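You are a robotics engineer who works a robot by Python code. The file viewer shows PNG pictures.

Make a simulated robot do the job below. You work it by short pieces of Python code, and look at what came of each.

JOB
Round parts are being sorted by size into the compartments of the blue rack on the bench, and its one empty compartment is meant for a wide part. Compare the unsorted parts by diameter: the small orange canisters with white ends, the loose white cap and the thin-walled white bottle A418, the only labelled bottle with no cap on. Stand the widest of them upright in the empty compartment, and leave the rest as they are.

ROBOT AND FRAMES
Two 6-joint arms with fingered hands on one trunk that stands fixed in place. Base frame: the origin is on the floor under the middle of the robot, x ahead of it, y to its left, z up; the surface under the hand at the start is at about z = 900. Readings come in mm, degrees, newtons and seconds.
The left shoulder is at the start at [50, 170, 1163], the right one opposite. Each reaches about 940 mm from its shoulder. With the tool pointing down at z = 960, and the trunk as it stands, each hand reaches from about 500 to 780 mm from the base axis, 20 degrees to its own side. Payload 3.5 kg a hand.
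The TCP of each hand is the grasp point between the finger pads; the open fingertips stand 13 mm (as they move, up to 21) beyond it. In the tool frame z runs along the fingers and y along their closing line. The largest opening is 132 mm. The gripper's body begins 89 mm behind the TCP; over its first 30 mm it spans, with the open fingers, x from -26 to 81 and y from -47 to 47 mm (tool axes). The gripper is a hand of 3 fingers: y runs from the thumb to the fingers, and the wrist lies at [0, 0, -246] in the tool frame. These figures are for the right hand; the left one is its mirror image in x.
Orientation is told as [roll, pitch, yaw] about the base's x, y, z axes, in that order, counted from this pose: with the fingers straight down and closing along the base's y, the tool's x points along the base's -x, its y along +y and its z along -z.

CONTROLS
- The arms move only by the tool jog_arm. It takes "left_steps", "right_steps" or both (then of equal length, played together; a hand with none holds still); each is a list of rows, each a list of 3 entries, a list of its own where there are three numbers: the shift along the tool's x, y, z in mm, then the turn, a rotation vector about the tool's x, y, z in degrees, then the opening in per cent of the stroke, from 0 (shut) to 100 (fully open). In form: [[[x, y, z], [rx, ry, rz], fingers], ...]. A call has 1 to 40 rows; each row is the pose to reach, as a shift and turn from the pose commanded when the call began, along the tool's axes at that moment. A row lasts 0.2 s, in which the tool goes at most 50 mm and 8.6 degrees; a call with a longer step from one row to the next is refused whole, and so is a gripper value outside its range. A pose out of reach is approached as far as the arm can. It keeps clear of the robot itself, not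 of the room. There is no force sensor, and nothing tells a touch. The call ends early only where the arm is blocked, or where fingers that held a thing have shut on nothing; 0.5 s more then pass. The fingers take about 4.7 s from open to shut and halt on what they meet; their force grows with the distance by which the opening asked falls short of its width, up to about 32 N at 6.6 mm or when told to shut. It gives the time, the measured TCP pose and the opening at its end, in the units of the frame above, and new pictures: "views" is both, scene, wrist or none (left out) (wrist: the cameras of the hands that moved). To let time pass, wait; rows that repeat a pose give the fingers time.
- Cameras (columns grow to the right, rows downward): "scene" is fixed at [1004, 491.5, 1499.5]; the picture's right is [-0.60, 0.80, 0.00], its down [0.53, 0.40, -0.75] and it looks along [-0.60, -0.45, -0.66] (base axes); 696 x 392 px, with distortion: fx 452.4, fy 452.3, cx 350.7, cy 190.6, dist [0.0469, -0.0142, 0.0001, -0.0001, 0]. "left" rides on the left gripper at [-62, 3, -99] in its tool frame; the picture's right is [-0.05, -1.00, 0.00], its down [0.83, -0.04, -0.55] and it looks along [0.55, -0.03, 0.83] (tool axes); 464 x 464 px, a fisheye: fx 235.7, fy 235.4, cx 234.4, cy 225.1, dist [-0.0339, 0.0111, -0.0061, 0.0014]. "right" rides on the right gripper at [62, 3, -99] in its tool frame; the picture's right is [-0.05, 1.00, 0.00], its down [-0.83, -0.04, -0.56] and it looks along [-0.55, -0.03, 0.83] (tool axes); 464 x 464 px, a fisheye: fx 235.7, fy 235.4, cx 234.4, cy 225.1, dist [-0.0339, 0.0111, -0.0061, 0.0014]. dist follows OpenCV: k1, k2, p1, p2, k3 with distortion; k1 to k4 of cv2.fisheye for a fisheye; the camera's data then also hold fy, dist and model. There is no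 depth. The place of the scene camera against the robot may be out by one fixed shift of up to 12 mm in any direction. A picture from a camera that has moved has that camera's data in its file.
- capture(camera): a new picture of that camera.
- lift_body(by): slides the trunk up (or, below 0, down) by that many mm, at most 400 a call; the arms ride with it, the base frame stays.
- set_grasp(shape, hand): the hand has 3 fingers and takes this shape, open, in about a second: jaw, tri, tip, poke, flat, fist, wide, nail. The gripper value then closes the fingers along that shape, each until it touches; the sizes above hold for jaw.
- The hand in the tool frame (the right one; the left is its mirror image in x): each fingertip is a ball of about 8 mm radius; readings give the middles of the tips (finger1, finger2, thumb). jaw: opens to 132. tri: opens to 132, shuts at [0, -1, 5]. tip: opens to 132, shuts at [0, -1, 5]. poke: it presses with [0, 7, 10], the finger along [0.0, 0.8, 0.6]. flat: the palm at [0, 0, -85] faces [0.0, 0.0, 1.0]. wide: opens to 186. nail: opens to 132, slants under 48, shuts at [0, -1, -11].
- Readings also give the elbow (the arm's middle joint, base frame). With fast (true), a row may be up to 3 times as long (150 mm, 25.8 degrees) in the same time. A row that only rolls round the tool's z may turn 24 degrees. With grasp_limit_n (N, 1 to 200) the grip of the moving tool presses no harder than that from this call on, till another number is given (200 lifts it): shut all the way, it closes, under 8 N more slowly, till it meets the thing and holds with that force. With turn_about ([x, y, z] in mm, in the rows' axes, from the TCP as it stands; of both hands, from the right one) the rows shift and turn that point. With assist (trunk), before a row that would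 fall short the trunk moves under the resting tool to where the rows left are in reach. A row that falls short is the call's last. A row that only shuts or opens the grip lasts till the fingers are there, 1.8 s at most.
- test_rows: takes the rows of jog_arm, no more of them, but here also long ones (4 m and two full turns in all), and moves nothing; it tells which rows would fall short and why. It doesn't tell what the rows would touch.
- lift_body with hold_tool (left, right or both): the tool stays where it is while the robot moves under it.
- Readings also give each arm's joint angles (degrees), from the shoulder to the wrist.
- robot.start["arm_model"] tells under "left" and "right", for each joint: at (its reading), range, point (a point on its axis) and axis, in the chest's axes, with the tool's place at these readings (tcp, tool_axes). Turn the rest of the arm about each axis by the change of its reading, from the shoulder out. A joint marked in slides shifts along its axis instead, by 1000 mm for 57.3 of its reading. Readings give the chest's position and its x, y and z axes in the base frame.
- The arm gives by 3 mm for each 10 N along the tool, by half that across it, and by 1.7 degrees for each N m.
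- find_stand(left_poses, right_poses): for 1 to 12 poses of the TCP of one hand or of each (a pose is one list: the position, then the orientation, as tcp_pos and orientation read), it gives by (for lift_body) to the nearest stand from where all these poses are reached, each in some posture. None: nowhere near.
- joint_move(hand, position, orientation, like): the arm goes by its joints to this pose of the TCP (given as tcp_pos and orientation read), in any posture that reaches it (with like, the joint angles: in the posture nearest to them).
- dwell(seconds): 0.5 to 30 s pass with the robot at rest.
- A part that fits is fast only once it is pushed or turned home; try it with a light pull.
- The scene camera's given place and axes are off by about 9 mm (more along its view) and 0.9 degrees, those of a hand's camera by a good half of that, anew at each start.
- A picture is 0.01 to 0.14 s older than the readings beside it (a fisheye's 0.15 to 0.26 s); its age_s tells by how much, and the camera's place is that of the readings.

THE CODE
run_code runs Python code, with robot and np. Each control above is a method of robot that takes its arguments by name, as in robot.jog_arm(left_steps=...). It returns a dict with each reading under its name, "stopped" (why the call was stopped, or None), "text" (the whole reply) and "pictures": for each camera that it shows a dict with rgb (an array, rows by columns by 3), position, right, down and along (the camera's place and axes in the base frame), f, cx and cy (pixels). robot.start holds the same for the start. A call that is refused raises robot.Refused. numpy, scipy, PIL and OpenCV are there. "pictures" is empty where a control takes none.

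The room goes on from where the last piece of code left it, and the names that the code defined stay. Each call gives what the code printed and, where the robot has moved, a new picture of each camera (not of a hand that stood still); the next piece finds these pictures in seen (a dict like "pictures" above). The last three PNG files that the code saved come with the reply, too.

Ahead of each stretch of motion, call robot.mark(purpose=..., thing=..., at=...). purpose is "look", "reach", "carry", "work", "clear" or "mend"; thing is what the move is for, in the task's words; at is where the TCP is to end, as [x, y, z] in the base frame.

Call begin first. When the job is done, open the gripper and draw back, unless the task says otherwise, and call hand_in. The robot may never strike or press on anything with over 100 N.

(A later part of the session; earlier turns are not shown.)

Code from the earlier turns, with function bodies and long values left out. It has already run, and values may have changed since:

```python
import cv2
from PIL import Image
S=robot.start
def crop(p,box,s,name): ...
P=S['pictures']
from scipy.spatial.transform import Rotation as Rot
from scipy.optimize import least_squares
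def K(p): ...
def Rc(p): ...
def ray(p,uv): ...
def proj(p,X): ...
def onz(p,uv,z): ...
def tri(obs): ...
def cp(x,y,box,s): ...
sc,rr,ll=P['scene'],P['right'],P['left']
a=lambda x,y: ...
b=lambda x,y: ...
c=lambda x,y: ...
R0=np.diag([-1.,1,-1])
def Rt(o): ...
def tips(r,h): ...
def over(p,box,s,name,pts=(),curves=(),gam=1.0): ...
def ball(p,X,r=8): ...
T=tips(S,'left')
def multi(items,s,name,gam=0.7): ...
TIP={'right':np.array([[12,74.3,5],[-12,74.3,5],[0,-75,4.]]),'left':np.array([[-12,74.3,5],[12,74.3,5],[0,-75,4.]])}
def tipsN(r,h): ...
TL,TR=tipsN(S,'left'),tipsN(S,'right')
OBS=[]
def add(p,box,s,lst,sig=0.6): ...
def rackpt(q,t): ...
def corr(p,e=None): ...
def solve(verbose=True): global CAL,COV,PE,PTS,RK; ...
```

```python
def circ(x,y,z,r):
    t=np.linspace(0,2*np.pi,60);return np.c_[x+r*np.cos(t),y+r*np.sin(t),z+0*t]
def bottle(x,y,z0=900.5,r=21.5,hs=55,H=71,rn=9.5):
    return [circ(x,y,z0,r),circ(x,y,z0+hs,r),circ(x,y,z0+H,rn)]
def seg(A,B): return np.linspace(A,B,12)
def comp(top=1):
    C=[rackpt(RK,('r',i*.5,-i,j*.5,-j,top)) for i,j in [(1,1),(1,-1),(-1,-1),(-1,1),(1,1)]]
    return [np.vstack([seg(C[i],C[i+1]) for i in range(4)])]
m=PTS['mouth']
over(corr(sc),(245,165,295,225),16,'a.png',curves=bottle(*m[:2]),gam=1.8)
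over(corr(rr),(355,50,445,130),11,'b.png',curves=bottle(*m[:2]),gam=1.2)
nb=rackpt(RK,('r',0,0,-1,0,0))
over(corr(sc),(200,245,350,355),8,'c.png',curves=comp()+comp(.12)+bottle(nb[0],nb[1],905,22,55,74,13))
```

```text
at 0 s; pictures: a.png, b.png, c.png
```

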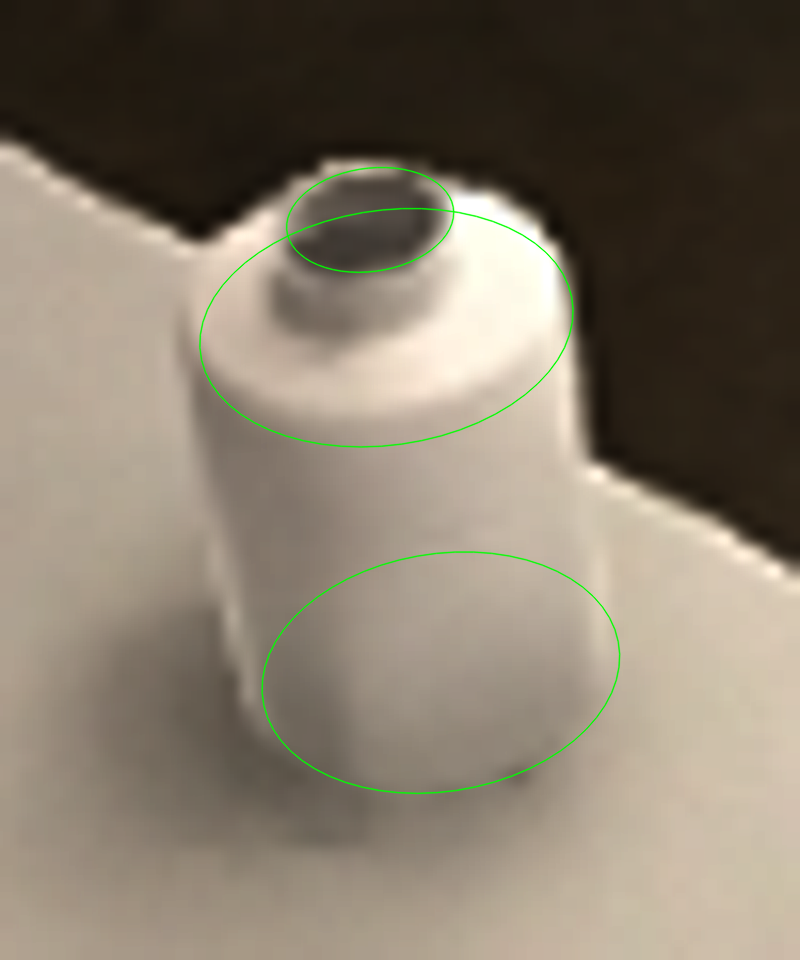

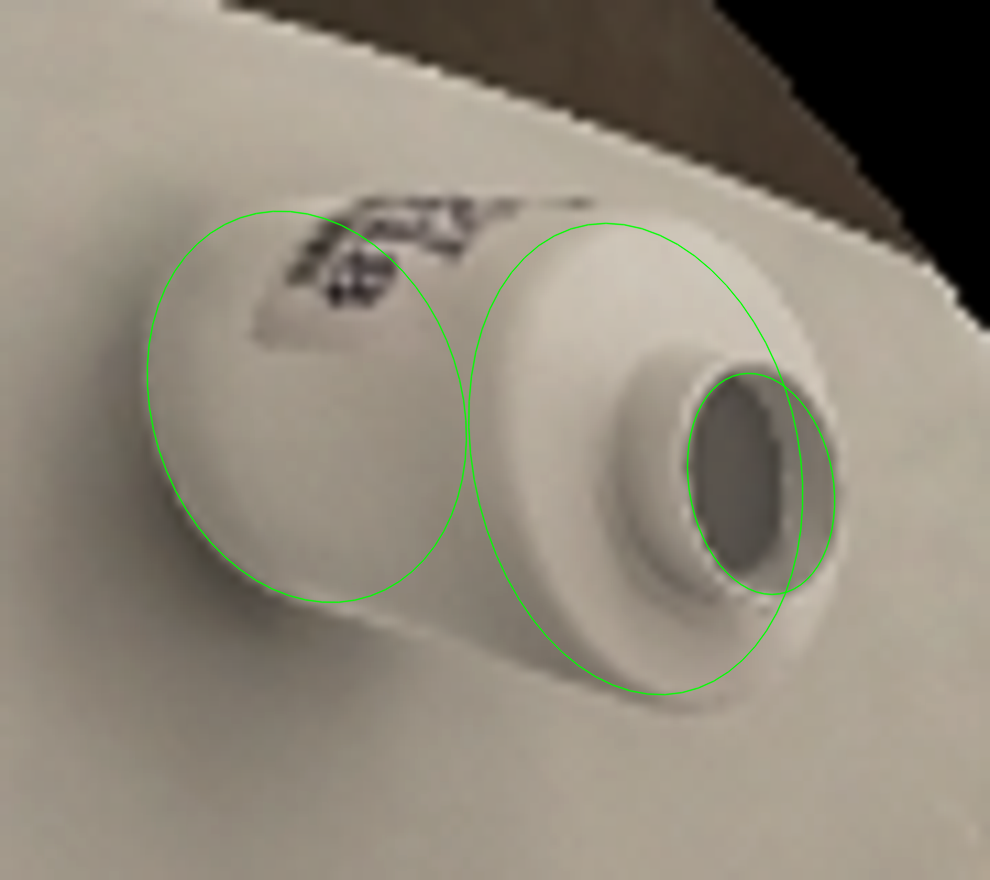

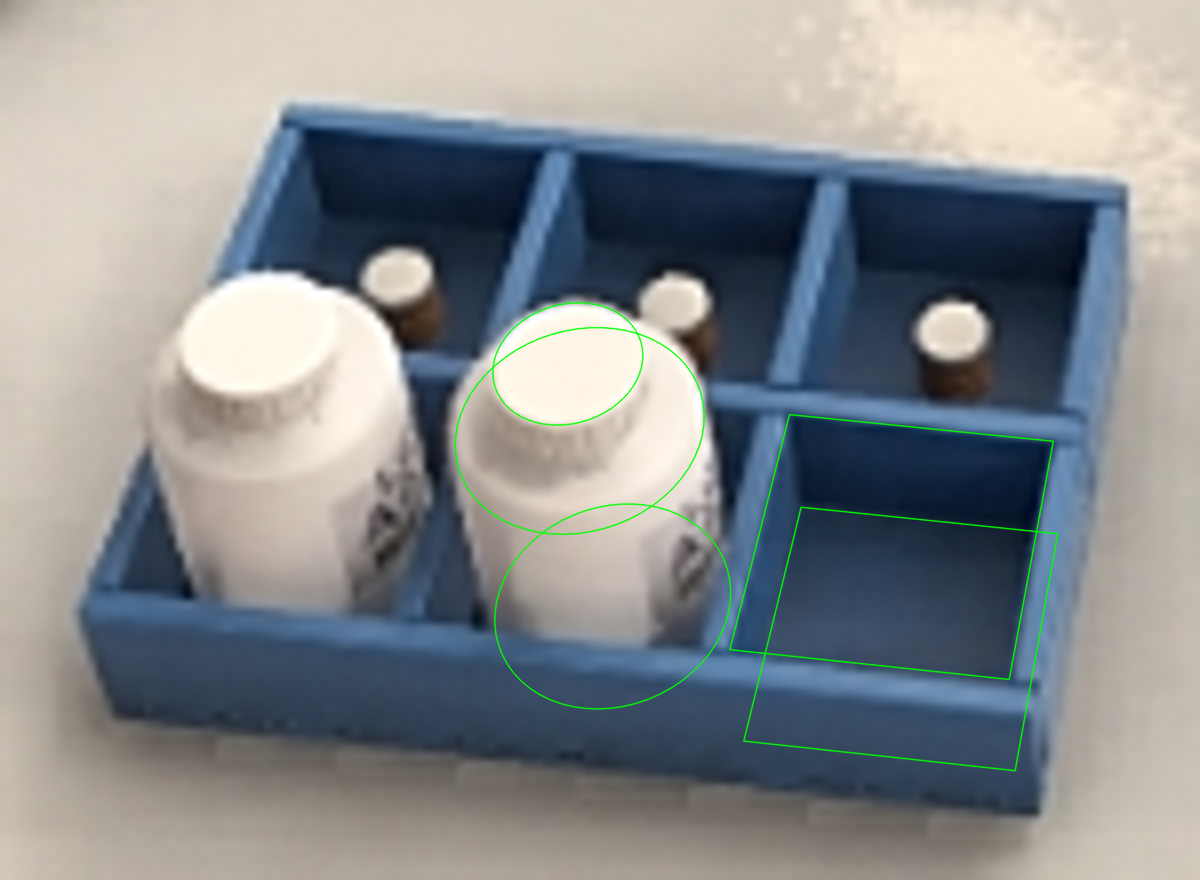

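```python
from scipy.interpolate import BSpline
CMD=dict(p=np.array(S['left_tcp_pos'],float),o=np.array([0.,0,0]),g=100.)
def path(ctrl,o1=None,g1=None,vmax=42,nmin=3,ofrac=1.0,hold=0):
    C=np.array([CMD['p']]+[np.array(c_,float) for c_ in ctrl]); k=min(2,len(C)-1)
    kn=np.r_[[0]*k,np.linspace(0,1,len(C)-k+1),[1]*k]; X=BSpline(kn,C,k)(np.linspace(0,1,600))
    s=np.r_[0,np.cumsum(np.linalg.norm(np.diff(X,axis=0),axis=1))]; L=s[-1]
    n=max(nmin,int(np.ceil(1.5*L/vmax))); t=np.arange(1,n+1)/n; w=3*t**2-2*t**3
    o1=CMD['o'] if o1 is None else np.array(o1,float); g1=CMD['g'] if g1 is None else g1
    out=[]
    for wi,ti in zip(w,t):
        tt=min(1,ti/ofrac); wo=3*tt**2-2*tt**3
        out.append((np.array([np.interp(wi*L,s,X[:,j]) for j in range(3)]),CMD['o']+(o1-CMD['o'])*wo,CMD['g']+(g1-CMD['g'])*ti))
    return out+[out[-1]]*hold
def rows(W):
    R=Rt(CMD['o'])
    return [[(R.T@(p-CMD['p'])).tolist(),Rot.from_matrix(R.T@Rt(o)).as_rotvec(degrees=True).tolist(),float(g)] for p,o,g in W]
LOG=[]
def go(W,**kw):
    r=robot.jog_arm(left_steps=rows(W),**kw)
    CMD.update(p=W[-1][0].copy(),o=W[-1][1].copy(),g=W[-1][2]); LOG.append((dict(CMD),r))
    print('stopped',r['stopped'],'cmd',CMD); print(r['text']); return r
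W=path([[572,30,1075],[577,-11.3,1005]],[0,0,-15],54)
for w in W: print(w)
print(robot.test_rows(left_steps=rows(W))['text'])
W2=W[-1:]+[(np.array([577,-11.3,958]),np.array([0,0,-15.]),54),(np.array([577,-11.3,1020]),np.array([0,0,-15.]),34),(np.array([670,220,1020]),np.array([0,0,-60.]),34),(np.array([730,223,1010]),np.array([0,0,-60.]),34),(np.array([730,223,962]),np.array([0,0,-60.]),34),(np.array([725,223,1060]),np.array([0,0,-60.]),34)]
print(robot.test_rows(left_steps=rows(W2))['text'])
```

```text
(array([ 532.47,  402.9 , 1158.12]), array([ 0.  ,  0.  , -0.15]), np.float64(97.29411764705883))
(array([ 533.79,  390.44, 1155.31]), array([ 0.  ,  0.  , -0.57]), np.float64(94.58823529411765))
(array([ 535.85,  371.  , 1150.86]), array([ 0.  ,  0.  , -1.24]), np.float64(91.88235294117646))
(array([ 538.54,  345.67, 1144.93]), array([ 0. ,  0. , -2.1]), np.float64(89.17647058823529))
(array([ 541.74,  315.57, 1137.64]), array([ 0.  ,  0.  , -3.13]), np.float64(86.47058823529412))
(array([ 545.33,  281.79, 1129.13]), array([ 0.  ,  0.  , -4.29]), np.float64(83.76470588235294))
(array([ 549.2 ,  245.44, 1119.52]), array([ 0.  ,  0.  , -5.54]), np.float64(81.05882352941177))
(array([ 553.22,  207.66, 1108.89]), array([ 0.  ,  0.  , -6.84]), np.float64(78.35294117647058))
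(array([ 557.29,  169.56, 1097.37]), array([ 0.  ,  0.  , -8.16]), np.float64(75.64705882352942))
(array([ 561.29,  132.29, 1085.06]), array([ 0.  ,  0.  , -9.46]), np.float64(72.94117647058823))
(array([ 565.08,   97.  , 1072.07]), array([  0.  ,   0.  , -10.71]), np.float64(70.23529411764706))
(array([ 568.55,   64.89, 1058.56]), array([  0.  ,   0.  , -11.87]), np.float64(67.52941176470588))
(array([ 571.57,   37.15, 1044.75]), array([  0. ,   0. , -12.9]), np.float64(64.82352941176471))
(array([ 574.  ,   15.02, 1031.06]), array([  0.  ,   0.  , -13.76]), np.float64(62.11764705882353))
(array([ 575.73,   -0.43, 1018.42]), array([  0.  ,   0.  , -14.43]), np.float64(59.411764705882355))
(array([ 576.71,   -8.83, 1008.78]), array([  0.  ,   0.  , -14.85]), np.float64(56.705882352941174))
(array([ 577. ,  -11.3, 1005. ]), array([  0.,   0., -15.]), np.float64(54.0))
every row is in reach
left fingertips at the last pose, as now bent (base frame): [[608.0, 57.0, 1001.0], [584.0, 63.0, 1001.0], [557.0, -84.0, 1002.0]]
every row is in reach
left fingertips at the last pose, as now bent (base frame): [[795.0, 249.0, 1056.0], [783.0, 270.0, 1056.0], [660.0, 185.0, 1057.0]]
at 0 s; pictures: scene
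```

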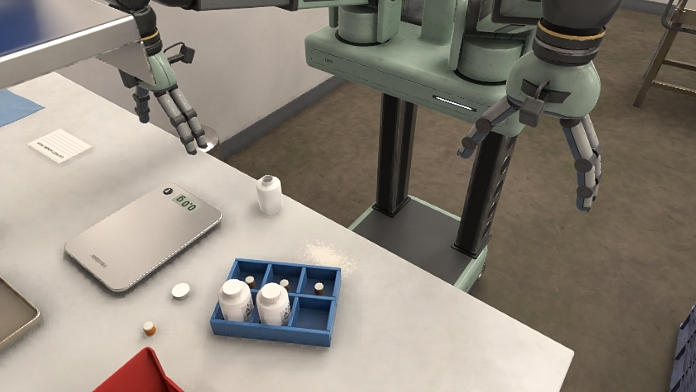

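```python
robot.mark(purpose="reach",thing="thin-walled white bottle A418",at=[577,-11.3,1005])
r1=go(W,views='both')
```

```text
stopped None cmd {'p': array([ 577. ,  -11.3, 1005. ]), 'o': array([  0.,   0., -15.]), 'g': np.float64(54.0)}
clock: 4.5
left_tcp_pos: [577.9, -12.3, 1004.9]
left_orientation: [-0.2, -0.2, -14.9]
left_grip_width: 70.8
left_shape: jaw
left_fingertips: [[-11.8, 42.3, 4.8], [11.9, 43.2, 5.2], [-0.3, -44.3, 4.1]]
left_joint angles: [-19.0, 99.2, 0.0, 8.3, 0.1, -99.0, 94.1]
left_elbow: [485.1, 20.1, 1238.4]
right_tcp_pos: [645.7, -175.4, 1048.9]
right_orientation: [-0.1, -0.1, 0.0]
right_grip_width: 131.6
right_shape: jaw
right_fingertips: [[11.8, 74.5, 4.5], [-11.5, 74.0, 5.4], [0.2, -75.1, 3.6]]
right_joint angles: [0.4, 102.6, 0.0, 10.9, 0.0, -102.6, -90.4]
right_elbow: [549.2, -172.2, 1273.0]
left joints allow a turn about the tool's z of: [260.0, -70.0]
trunk travel left (down, up): [-648.0, 62.0]
chest position: [-0.3, -0.4, 1161.5]
chest axes: [[1.0, 0.0, -0.0003], [0.0, 1.0, 0.0002], [0.0003, -0.0002, 1.0]]
at 4 s; pictures: scene, left
```

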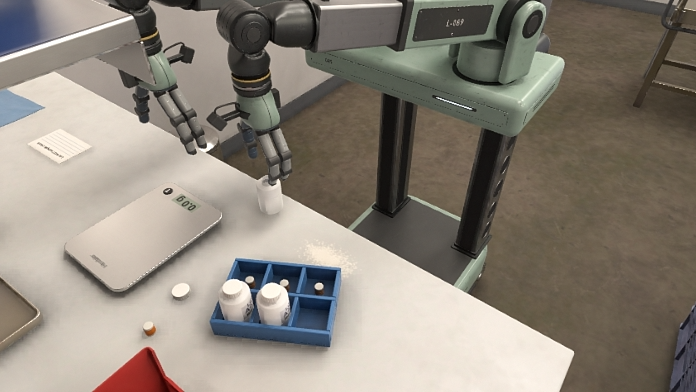

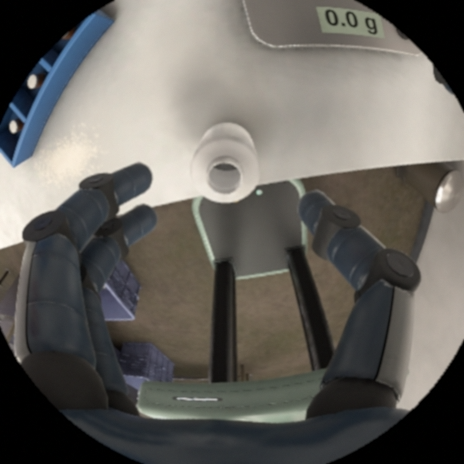

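```python
l1=dict(seen['left'],name='left'); s1=dict(seen['scene'],name='scene')
T=tips(r1,'left'); q=corr(l1)
over(q,(110,100,350,250),5,'a.png',T,[ball(q,x) for x in T]+bottle(*m[:2],r=22.5,hs=58,rn=10))
over(q,(0,0,140,180),6,'b.png',[PTS['can1'],PTS['can2']]+[rackpt(RK,('r',-1.5,-1,j,dj,t)) for j,dj in[(.5,1),(-2.5,-1)] for t in (0,1)])
q=corr(s1)
over(q,(230,120,310,220),10,'c.png',T,[ball(q,x) for x in T])
```

```text
at 4 s; pictures: a.png, b.png, c.png
```

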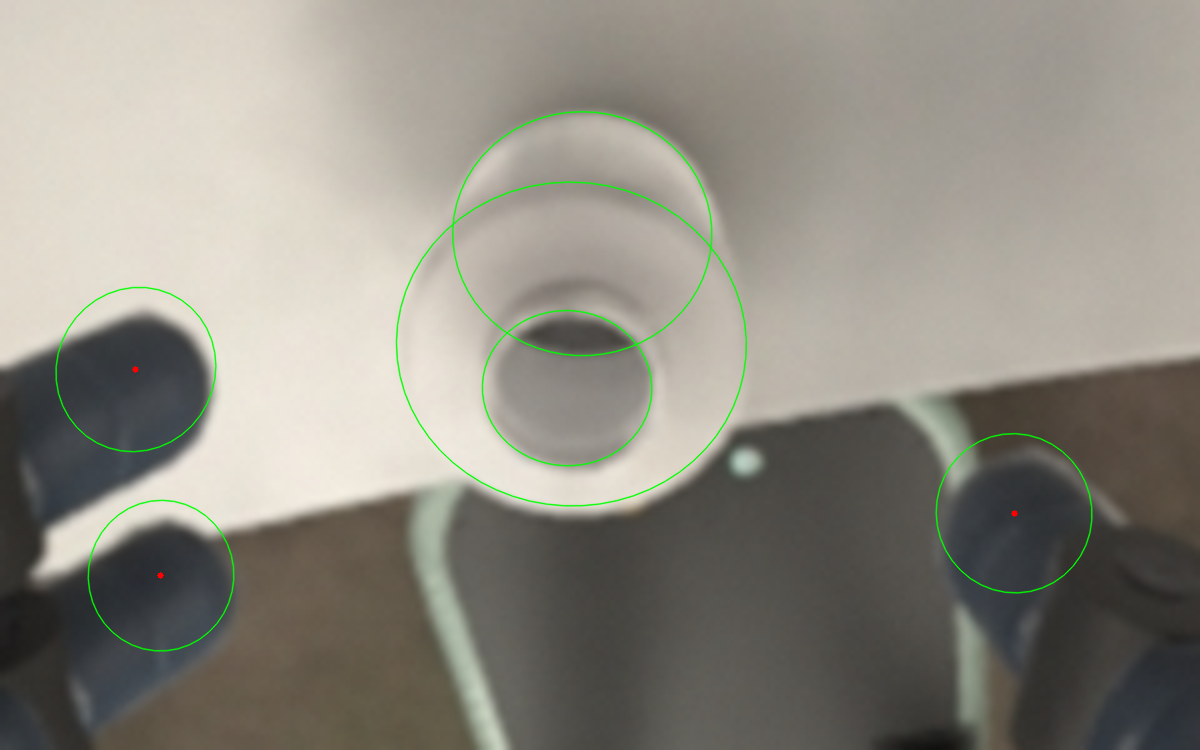

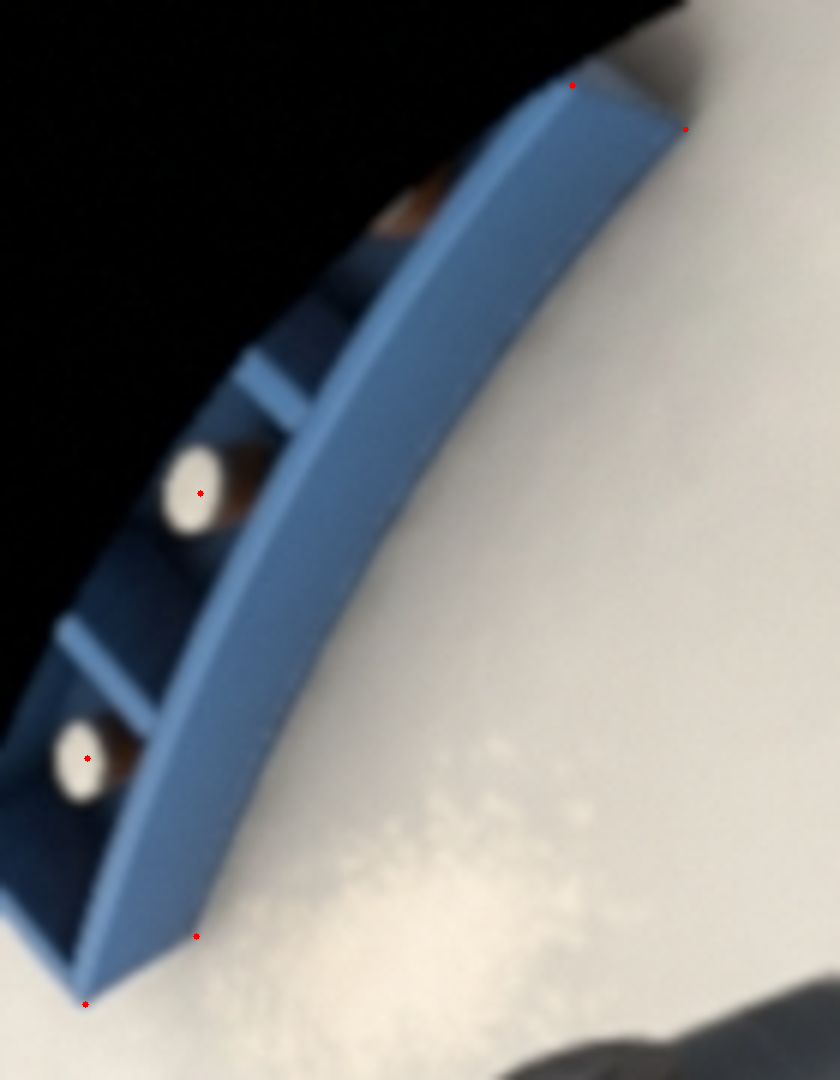

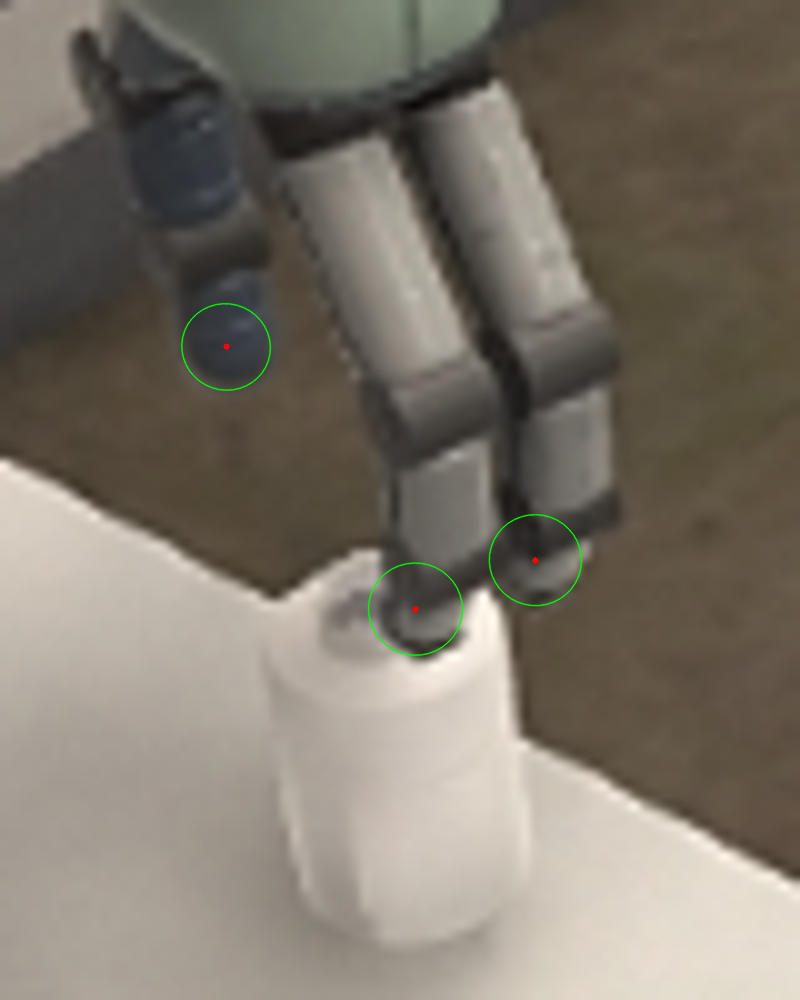

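```python
robot.mark(purpose="reach",thing="thin-walled white bottle A418",at=[576,-11,953])
W=path([[576,-11,953]],None,45,nmin=5)
W+=[(W[-1][0],W[-1][1],0)]
r2=go(W,views='both',grasp_limit_n=4)
l2=dict(r2['pictures']['left'],name='left'); s2=dict(r2['pictures']['scene'],name='scene')
T=tips(r2,'left'); q=corr(l2)
over(q,(110,120,350,300),5,'a.png',T,[ball(q,x) for x in T]+bottle(*m[:2],r=22.5,hs=58,rn=10))
c2=robot.capture(camera='right'); rr2=dict(c2['pictures']['right'],name='right'); q=corr(rr2)
over(q,(345,30,464,150),8,'b.png',T,bottle(*m[:2],r=22.5,hs=58,rn=10))
```

```text
stopped None cmd {'p': array([576., -11., 953.]), 'o': array([  0.,   0., -15.]), 'g': 0}
clock: 7.4
left_tcp_pos: [576.0, -11.9, 954.0]
left_orientation: [-0.2, -0.2, -14.9]
left_grip_width: 34.2
left_shape: jaw
left_fingertips: [[-11.6, 25.7, 6.0], [13.1, 24.5, 5.1], [0.4, -26.5, 4.1]]
left_joint angles: [-19.0, 94.0, 0.0, 7.8, 0.1, -93.8, 94.1]
left_elbow: [479.3, 22.5, 1191.5]
right_tcp_pos: [645.6, -175.4, 1049.0]
right_orientation: [-0.1, -0.1, 0.0]
right_grip_width: 131.6
right_shape: jaw
right_fingertips: [[11.8, 74.5, 4.5], [-11.5, 74.0, 5.4], [0.2, -75.1, 3.6]]
right_joint angles: [0.4, 102.6, 0.0, 10.9, 0.0, -102.6, -90.4]
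right_elbow: [549.2, -172.2, 1273.0]
left joints allow a turn about the tool's z of: [260.0, -70.0]
trunk travel left (down, up): [-648.0, 62.0]
chest position: [-0.4, -0.4, 1161.5]
chest axes: [[1.0, 0.0, -0.0002], [0.0, 1.0, 0.0002], [0.0002, -0.0002, 1.0]]
at 7 s; pictures: scene, left, a.png, b.png
```

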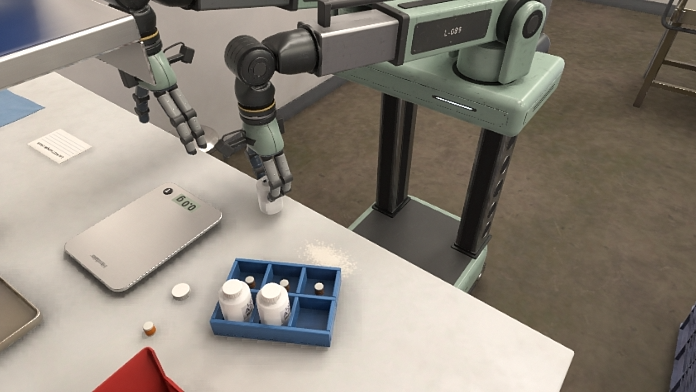

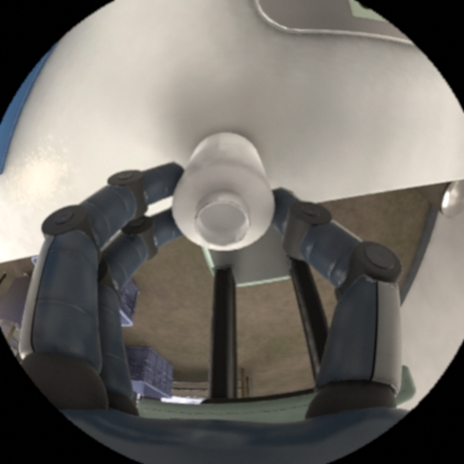

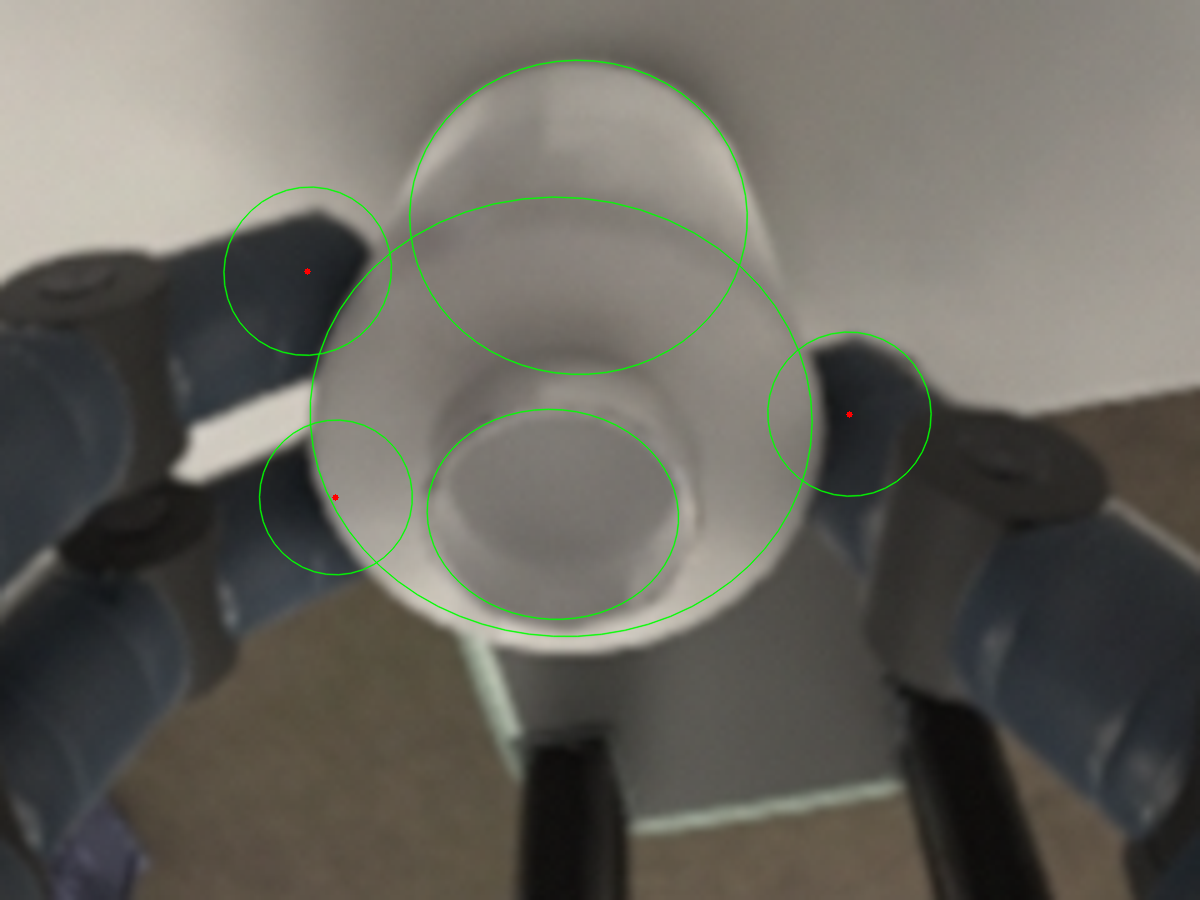

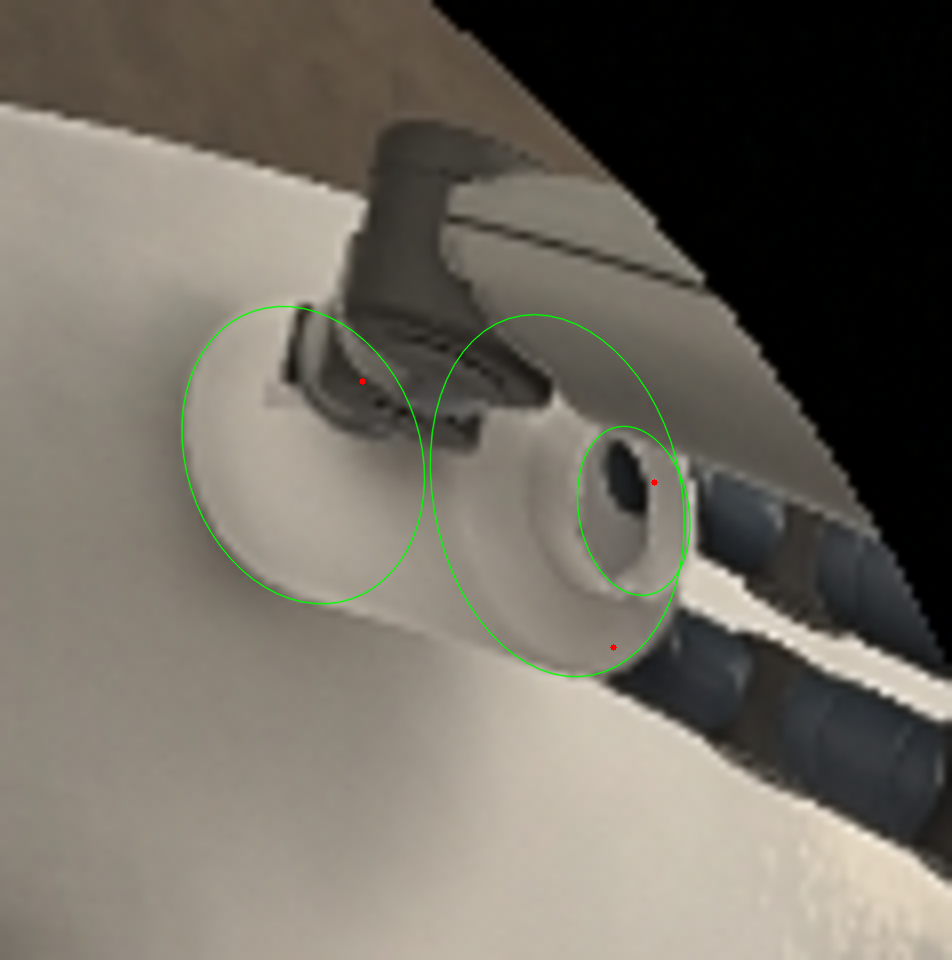

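```python
print(c2.get('left_grip_width'),c2.get('left_fingertips'))
W=path([[576,-11,1022],[610,120,1028],[670,215,1022],[729.5,223,1000]],[0,0,-60.3],None,vmax=36,ofrac=0.9)
print([round(float(np.linalg.norm(w[0][:2]-nb[:2])),1) for w in W])
t=robot.test_rows(left_steps=rows(W))['text']; print(t)
assert t.startswith('every row')
robot.mark(purpose="carry",thing="thin-walled white bottle A418",at=[729.5,223,1000])
r3=go(W,views='none')
```

```text
None None
[259.4, 258.5, 254.2, 242.2, 221.0, 195.9, 170.3, 145.8, 123.7, 104.7, 87.4, 73.1, 63.1, 57.7, 56.0]
every row is in reach
left fingertips at the last pose, as now bent (base frame): [[758.0, 225.0, 995.0], [745.0, 246.0, 996.0], [707.0, 210.0, 997.0]]
stopped None cmd {'p': array([ 729.5,  223. , 1000. ]), 'o': array([  0. ,   0. , -60.3]), 'g': np.float64(0.0)}
clock: 10.9
left_tcp_pos: [727.8, 224.0, 1001.4]
left_orientation: [-0.2, 0.3, -60.4]
left_grip_width: 33.8
left_shape: jaw
left_fingertips: [[-11.9, 27.1, 5.5], [13.1, 24.5, 5.1], [0.4, -26.5, 4.1]]
left_joint angles: [4.4, 97.2, 0.0, 15.3, -0.1, -97.4, 25.2]
left_elbow: [627.7, 213.1, 1239.6]
right_tcp_pos: [645.8, -175.1, 1048.9]
right_orientation: [-0.1, -0.1, 0.0]
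right_grip_width: 131.6
right_shape: jaw
right_fingertips: [[11.8, 74.5, 4.5], [-11.5, 74.0, 5.4], [0.2, -75.1, 3.6]]
right_joint angles: [0.4, 102.6, 0.0, 10.9, 0.0, -102.6, -90.4]
right_elbow: [549.2, -172.2, 1273.0]
left joints allow a turn about the tool's z of: [190.0, -140.0]
trunk travel left (down, up): [-648.0, 62.0]
chest position: [-0.1, -0.1, 1161.5]
chest axes: [[1.0, 0.0, -0.0004], [0.0, 1.0, -0.0001], [0.0004, 0.0001, 1.0]]
at 11 s; pictures: scene, left
```

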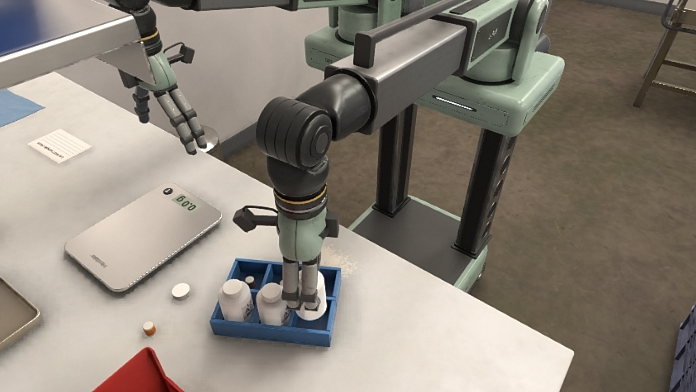

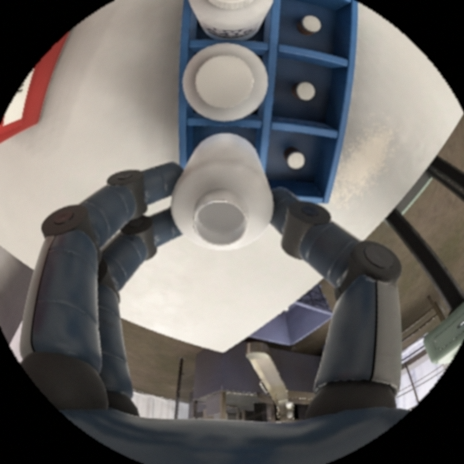

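```python
l3=dict(seen['left'],name='left'); s3=dict(seen['scene'],name='scene')
def pose(r): return np.array(r['left_tcp_pos']),Rt(r['left_orientation'])
p2,R2=pose(r2); p3,R3=pose(r3)
print('cam in tool',R2.T@(l2['position']-p2),R3.T@(l3['position']-p3),pose(r1)[1].T@(l1['position']-pose(r1)[0]))
mv=lambda X:(X-p2)@R2@R3.T+p3
B=[mv(C) for C in bottle(*m[:2],r=22.5,hs=58,rn=10)]
print([C[:-1].mean(0) for C in B])
def grid():
    out=[]
    for i in (-1.5,-.5,.5):
        for d in(-1,1): out.append(seg(rackpt(RK,('r',i,d,-2.5,-1,1)),rackpt(RK,('r',i,d,.5,1,1))))
    for j in (-2.5,-1.5,-.5,.5):
        for d in(-1,1): out.append(seg(rackpt(RK,('r',-1.5,-1,j,d,1)),rackpt(RK,('r',.5,1,j,d,1))))
    return out
over(corr(l3),(160,70,360,260),6,'a.png',[PTS['can1'],PTS['can2']],B+grid())
over(corr(l3),(160,70,360,260),6,'b.png',gam=.8)
over(corr(s3),(270,255,350,355),11,'c.png',tips(r3,'left'),B[:1]+comp(),gam=1.2)
```

```text
cam in tool [-61.91   4.34 -98.3 ] [-63.43   2.89 -98.24] [-61.5    3.93 -98.6 ]
[array([728.76, 224.82, 947.9 ]), array([ 729.01,  224.38, 1005.9 ]), array([ 729.06,  224.28, 1018.9 ])]
at 11 s; pictures: a.png, b.png, c.png
```

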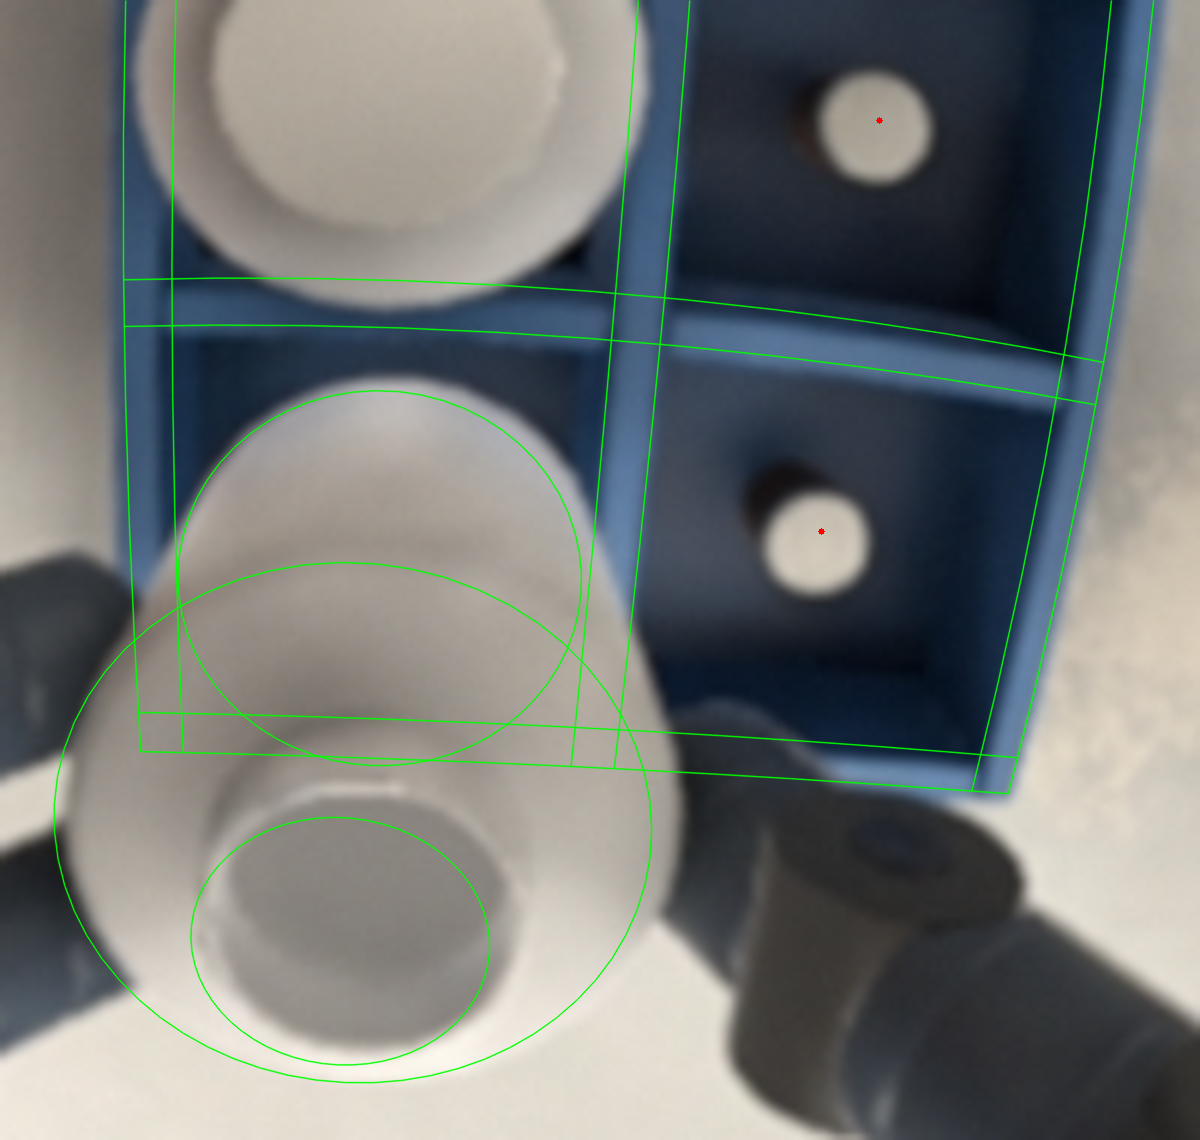

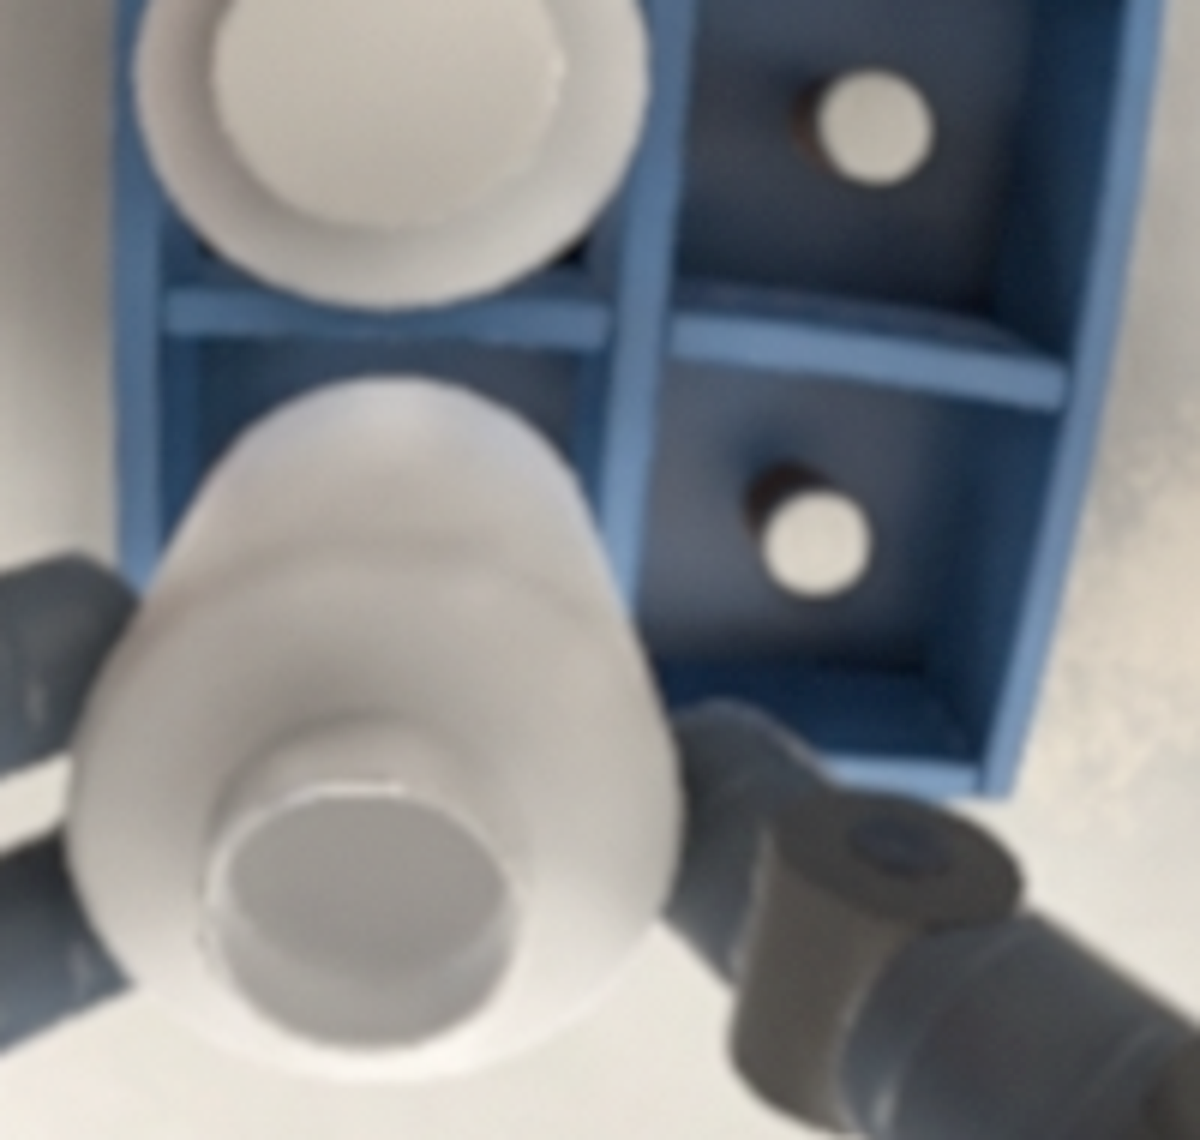

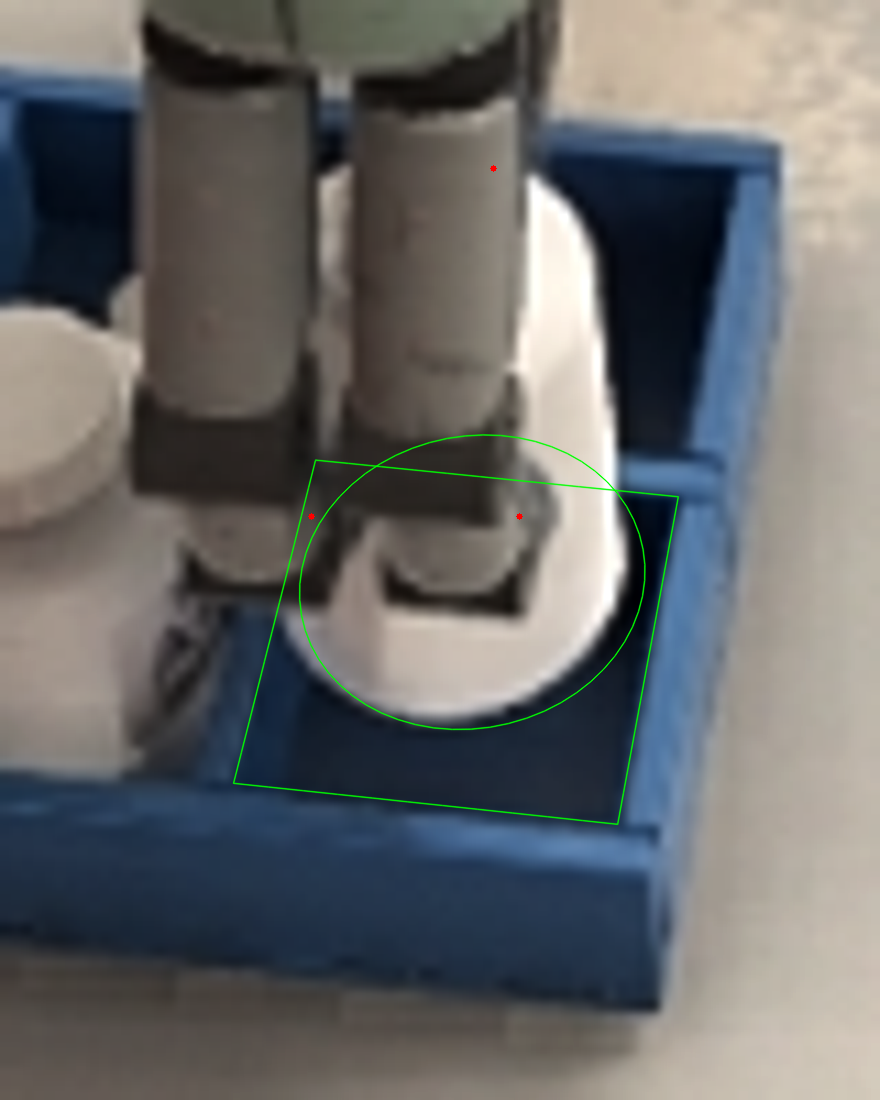

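```python
q=corr(sc)
for t,u in [(('r',-.5,1,-.5,1,0),(800,503)),(('r',-1.5,1,-.5,1,0),(858,265)),(('r',-1.5,1,-1.5,1,0),(586,239))]:
    X=rackpt(RK,t); zs=np.arange(895,915,.1); e=[abs(proj(q,[X[0],X[1],z])[0][1]-cp(*u,(200,245),8)[1]) for z in zs]; print('floor',zs[np.argmin(e)])
robot.mark(purpose="carry",thing="thin-walled white bottle A418",at=[730.8,224.1,957])
o=CMD['o']
W=[(np.array(p,float),o,0) for p in [[730.5,223.8,998],[730.8,224.1,994],[730.8,224.1,989],[730.8,224.1,983],[730.8,224.1,976],[730.8,224.1,969],[730.8,224.1,963],[730.8,224.1,959],[730.8,224.1,957]]]
r4=go(W,views='both')
l4=dict(r4['pictures']['left'],name='left'); s4=dict(r4['pictures']['scene'],name='scene')
Bc=bottle(RK[0],RK[1],905,r=22.5,hs=58,rn=10)
over(corr(l4),(140,70,360,260),5,'a.png',[],Bc+comp(),gam=.8)
over(corr(s4),(270,255,350,355),11,'c.png',gam=1.2)
```

```text
floor 906.2000000000025
floor 908.300000000003
floor 908.400000000003
stopped None cmd {'p': array([730.8, 224.1, 957. ]), 'o': array([  0. ,   0. , -60.3]), 'g': 0}
clock: 13.0
left_tcp_pos: [731.1, 223.5, 958.7]
left_orientation: [-0.1, 0.3, -60.4]
left_grip_width: 33.8
left_shape: jaw
left_fingertips: [[-11.9, 27.1, 5.5], [13.1, 24.5, 5.1], [0.4, -26.5, 4.1]]
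left_joint angles: [4.4, 93.6, 0.0, 15.1, -0.1, -93.8, 25.2]
left_elbow: [631.8, 214.5, 1199.4]
right_tcp_pos: [645.8, -175.1, 1048.9]
right_orientation: [-0.1, -0.1, 0.0]
right_grip_width: 131.6
right_shape: jaw
right_fingertips: [[11.8, 74.5, 4.5], [-11.5, 74.0, 5.4], [0.2, -75.1, 3.6]]
right_joint angles: [0.4, 102.6, 0.0, 10.9, 0.0, -102.6, -90.4]
right_elbow: [549.2, -172.2, 1273.0]
left joints allow a turn about the tool's z of: [190.0, -140.0]
trunk travel left (down, up): [-648.0, 62.0]
chest position: [-0.2, -0.1, 1161.5]
chest axes: [[1.0, 0.0, -0.0004], [0.0, 1.0, -0.0001], [0.0004, 0.0001, 1.0]]
at 13 s; pictures: scene, left, a.png, c.png
```

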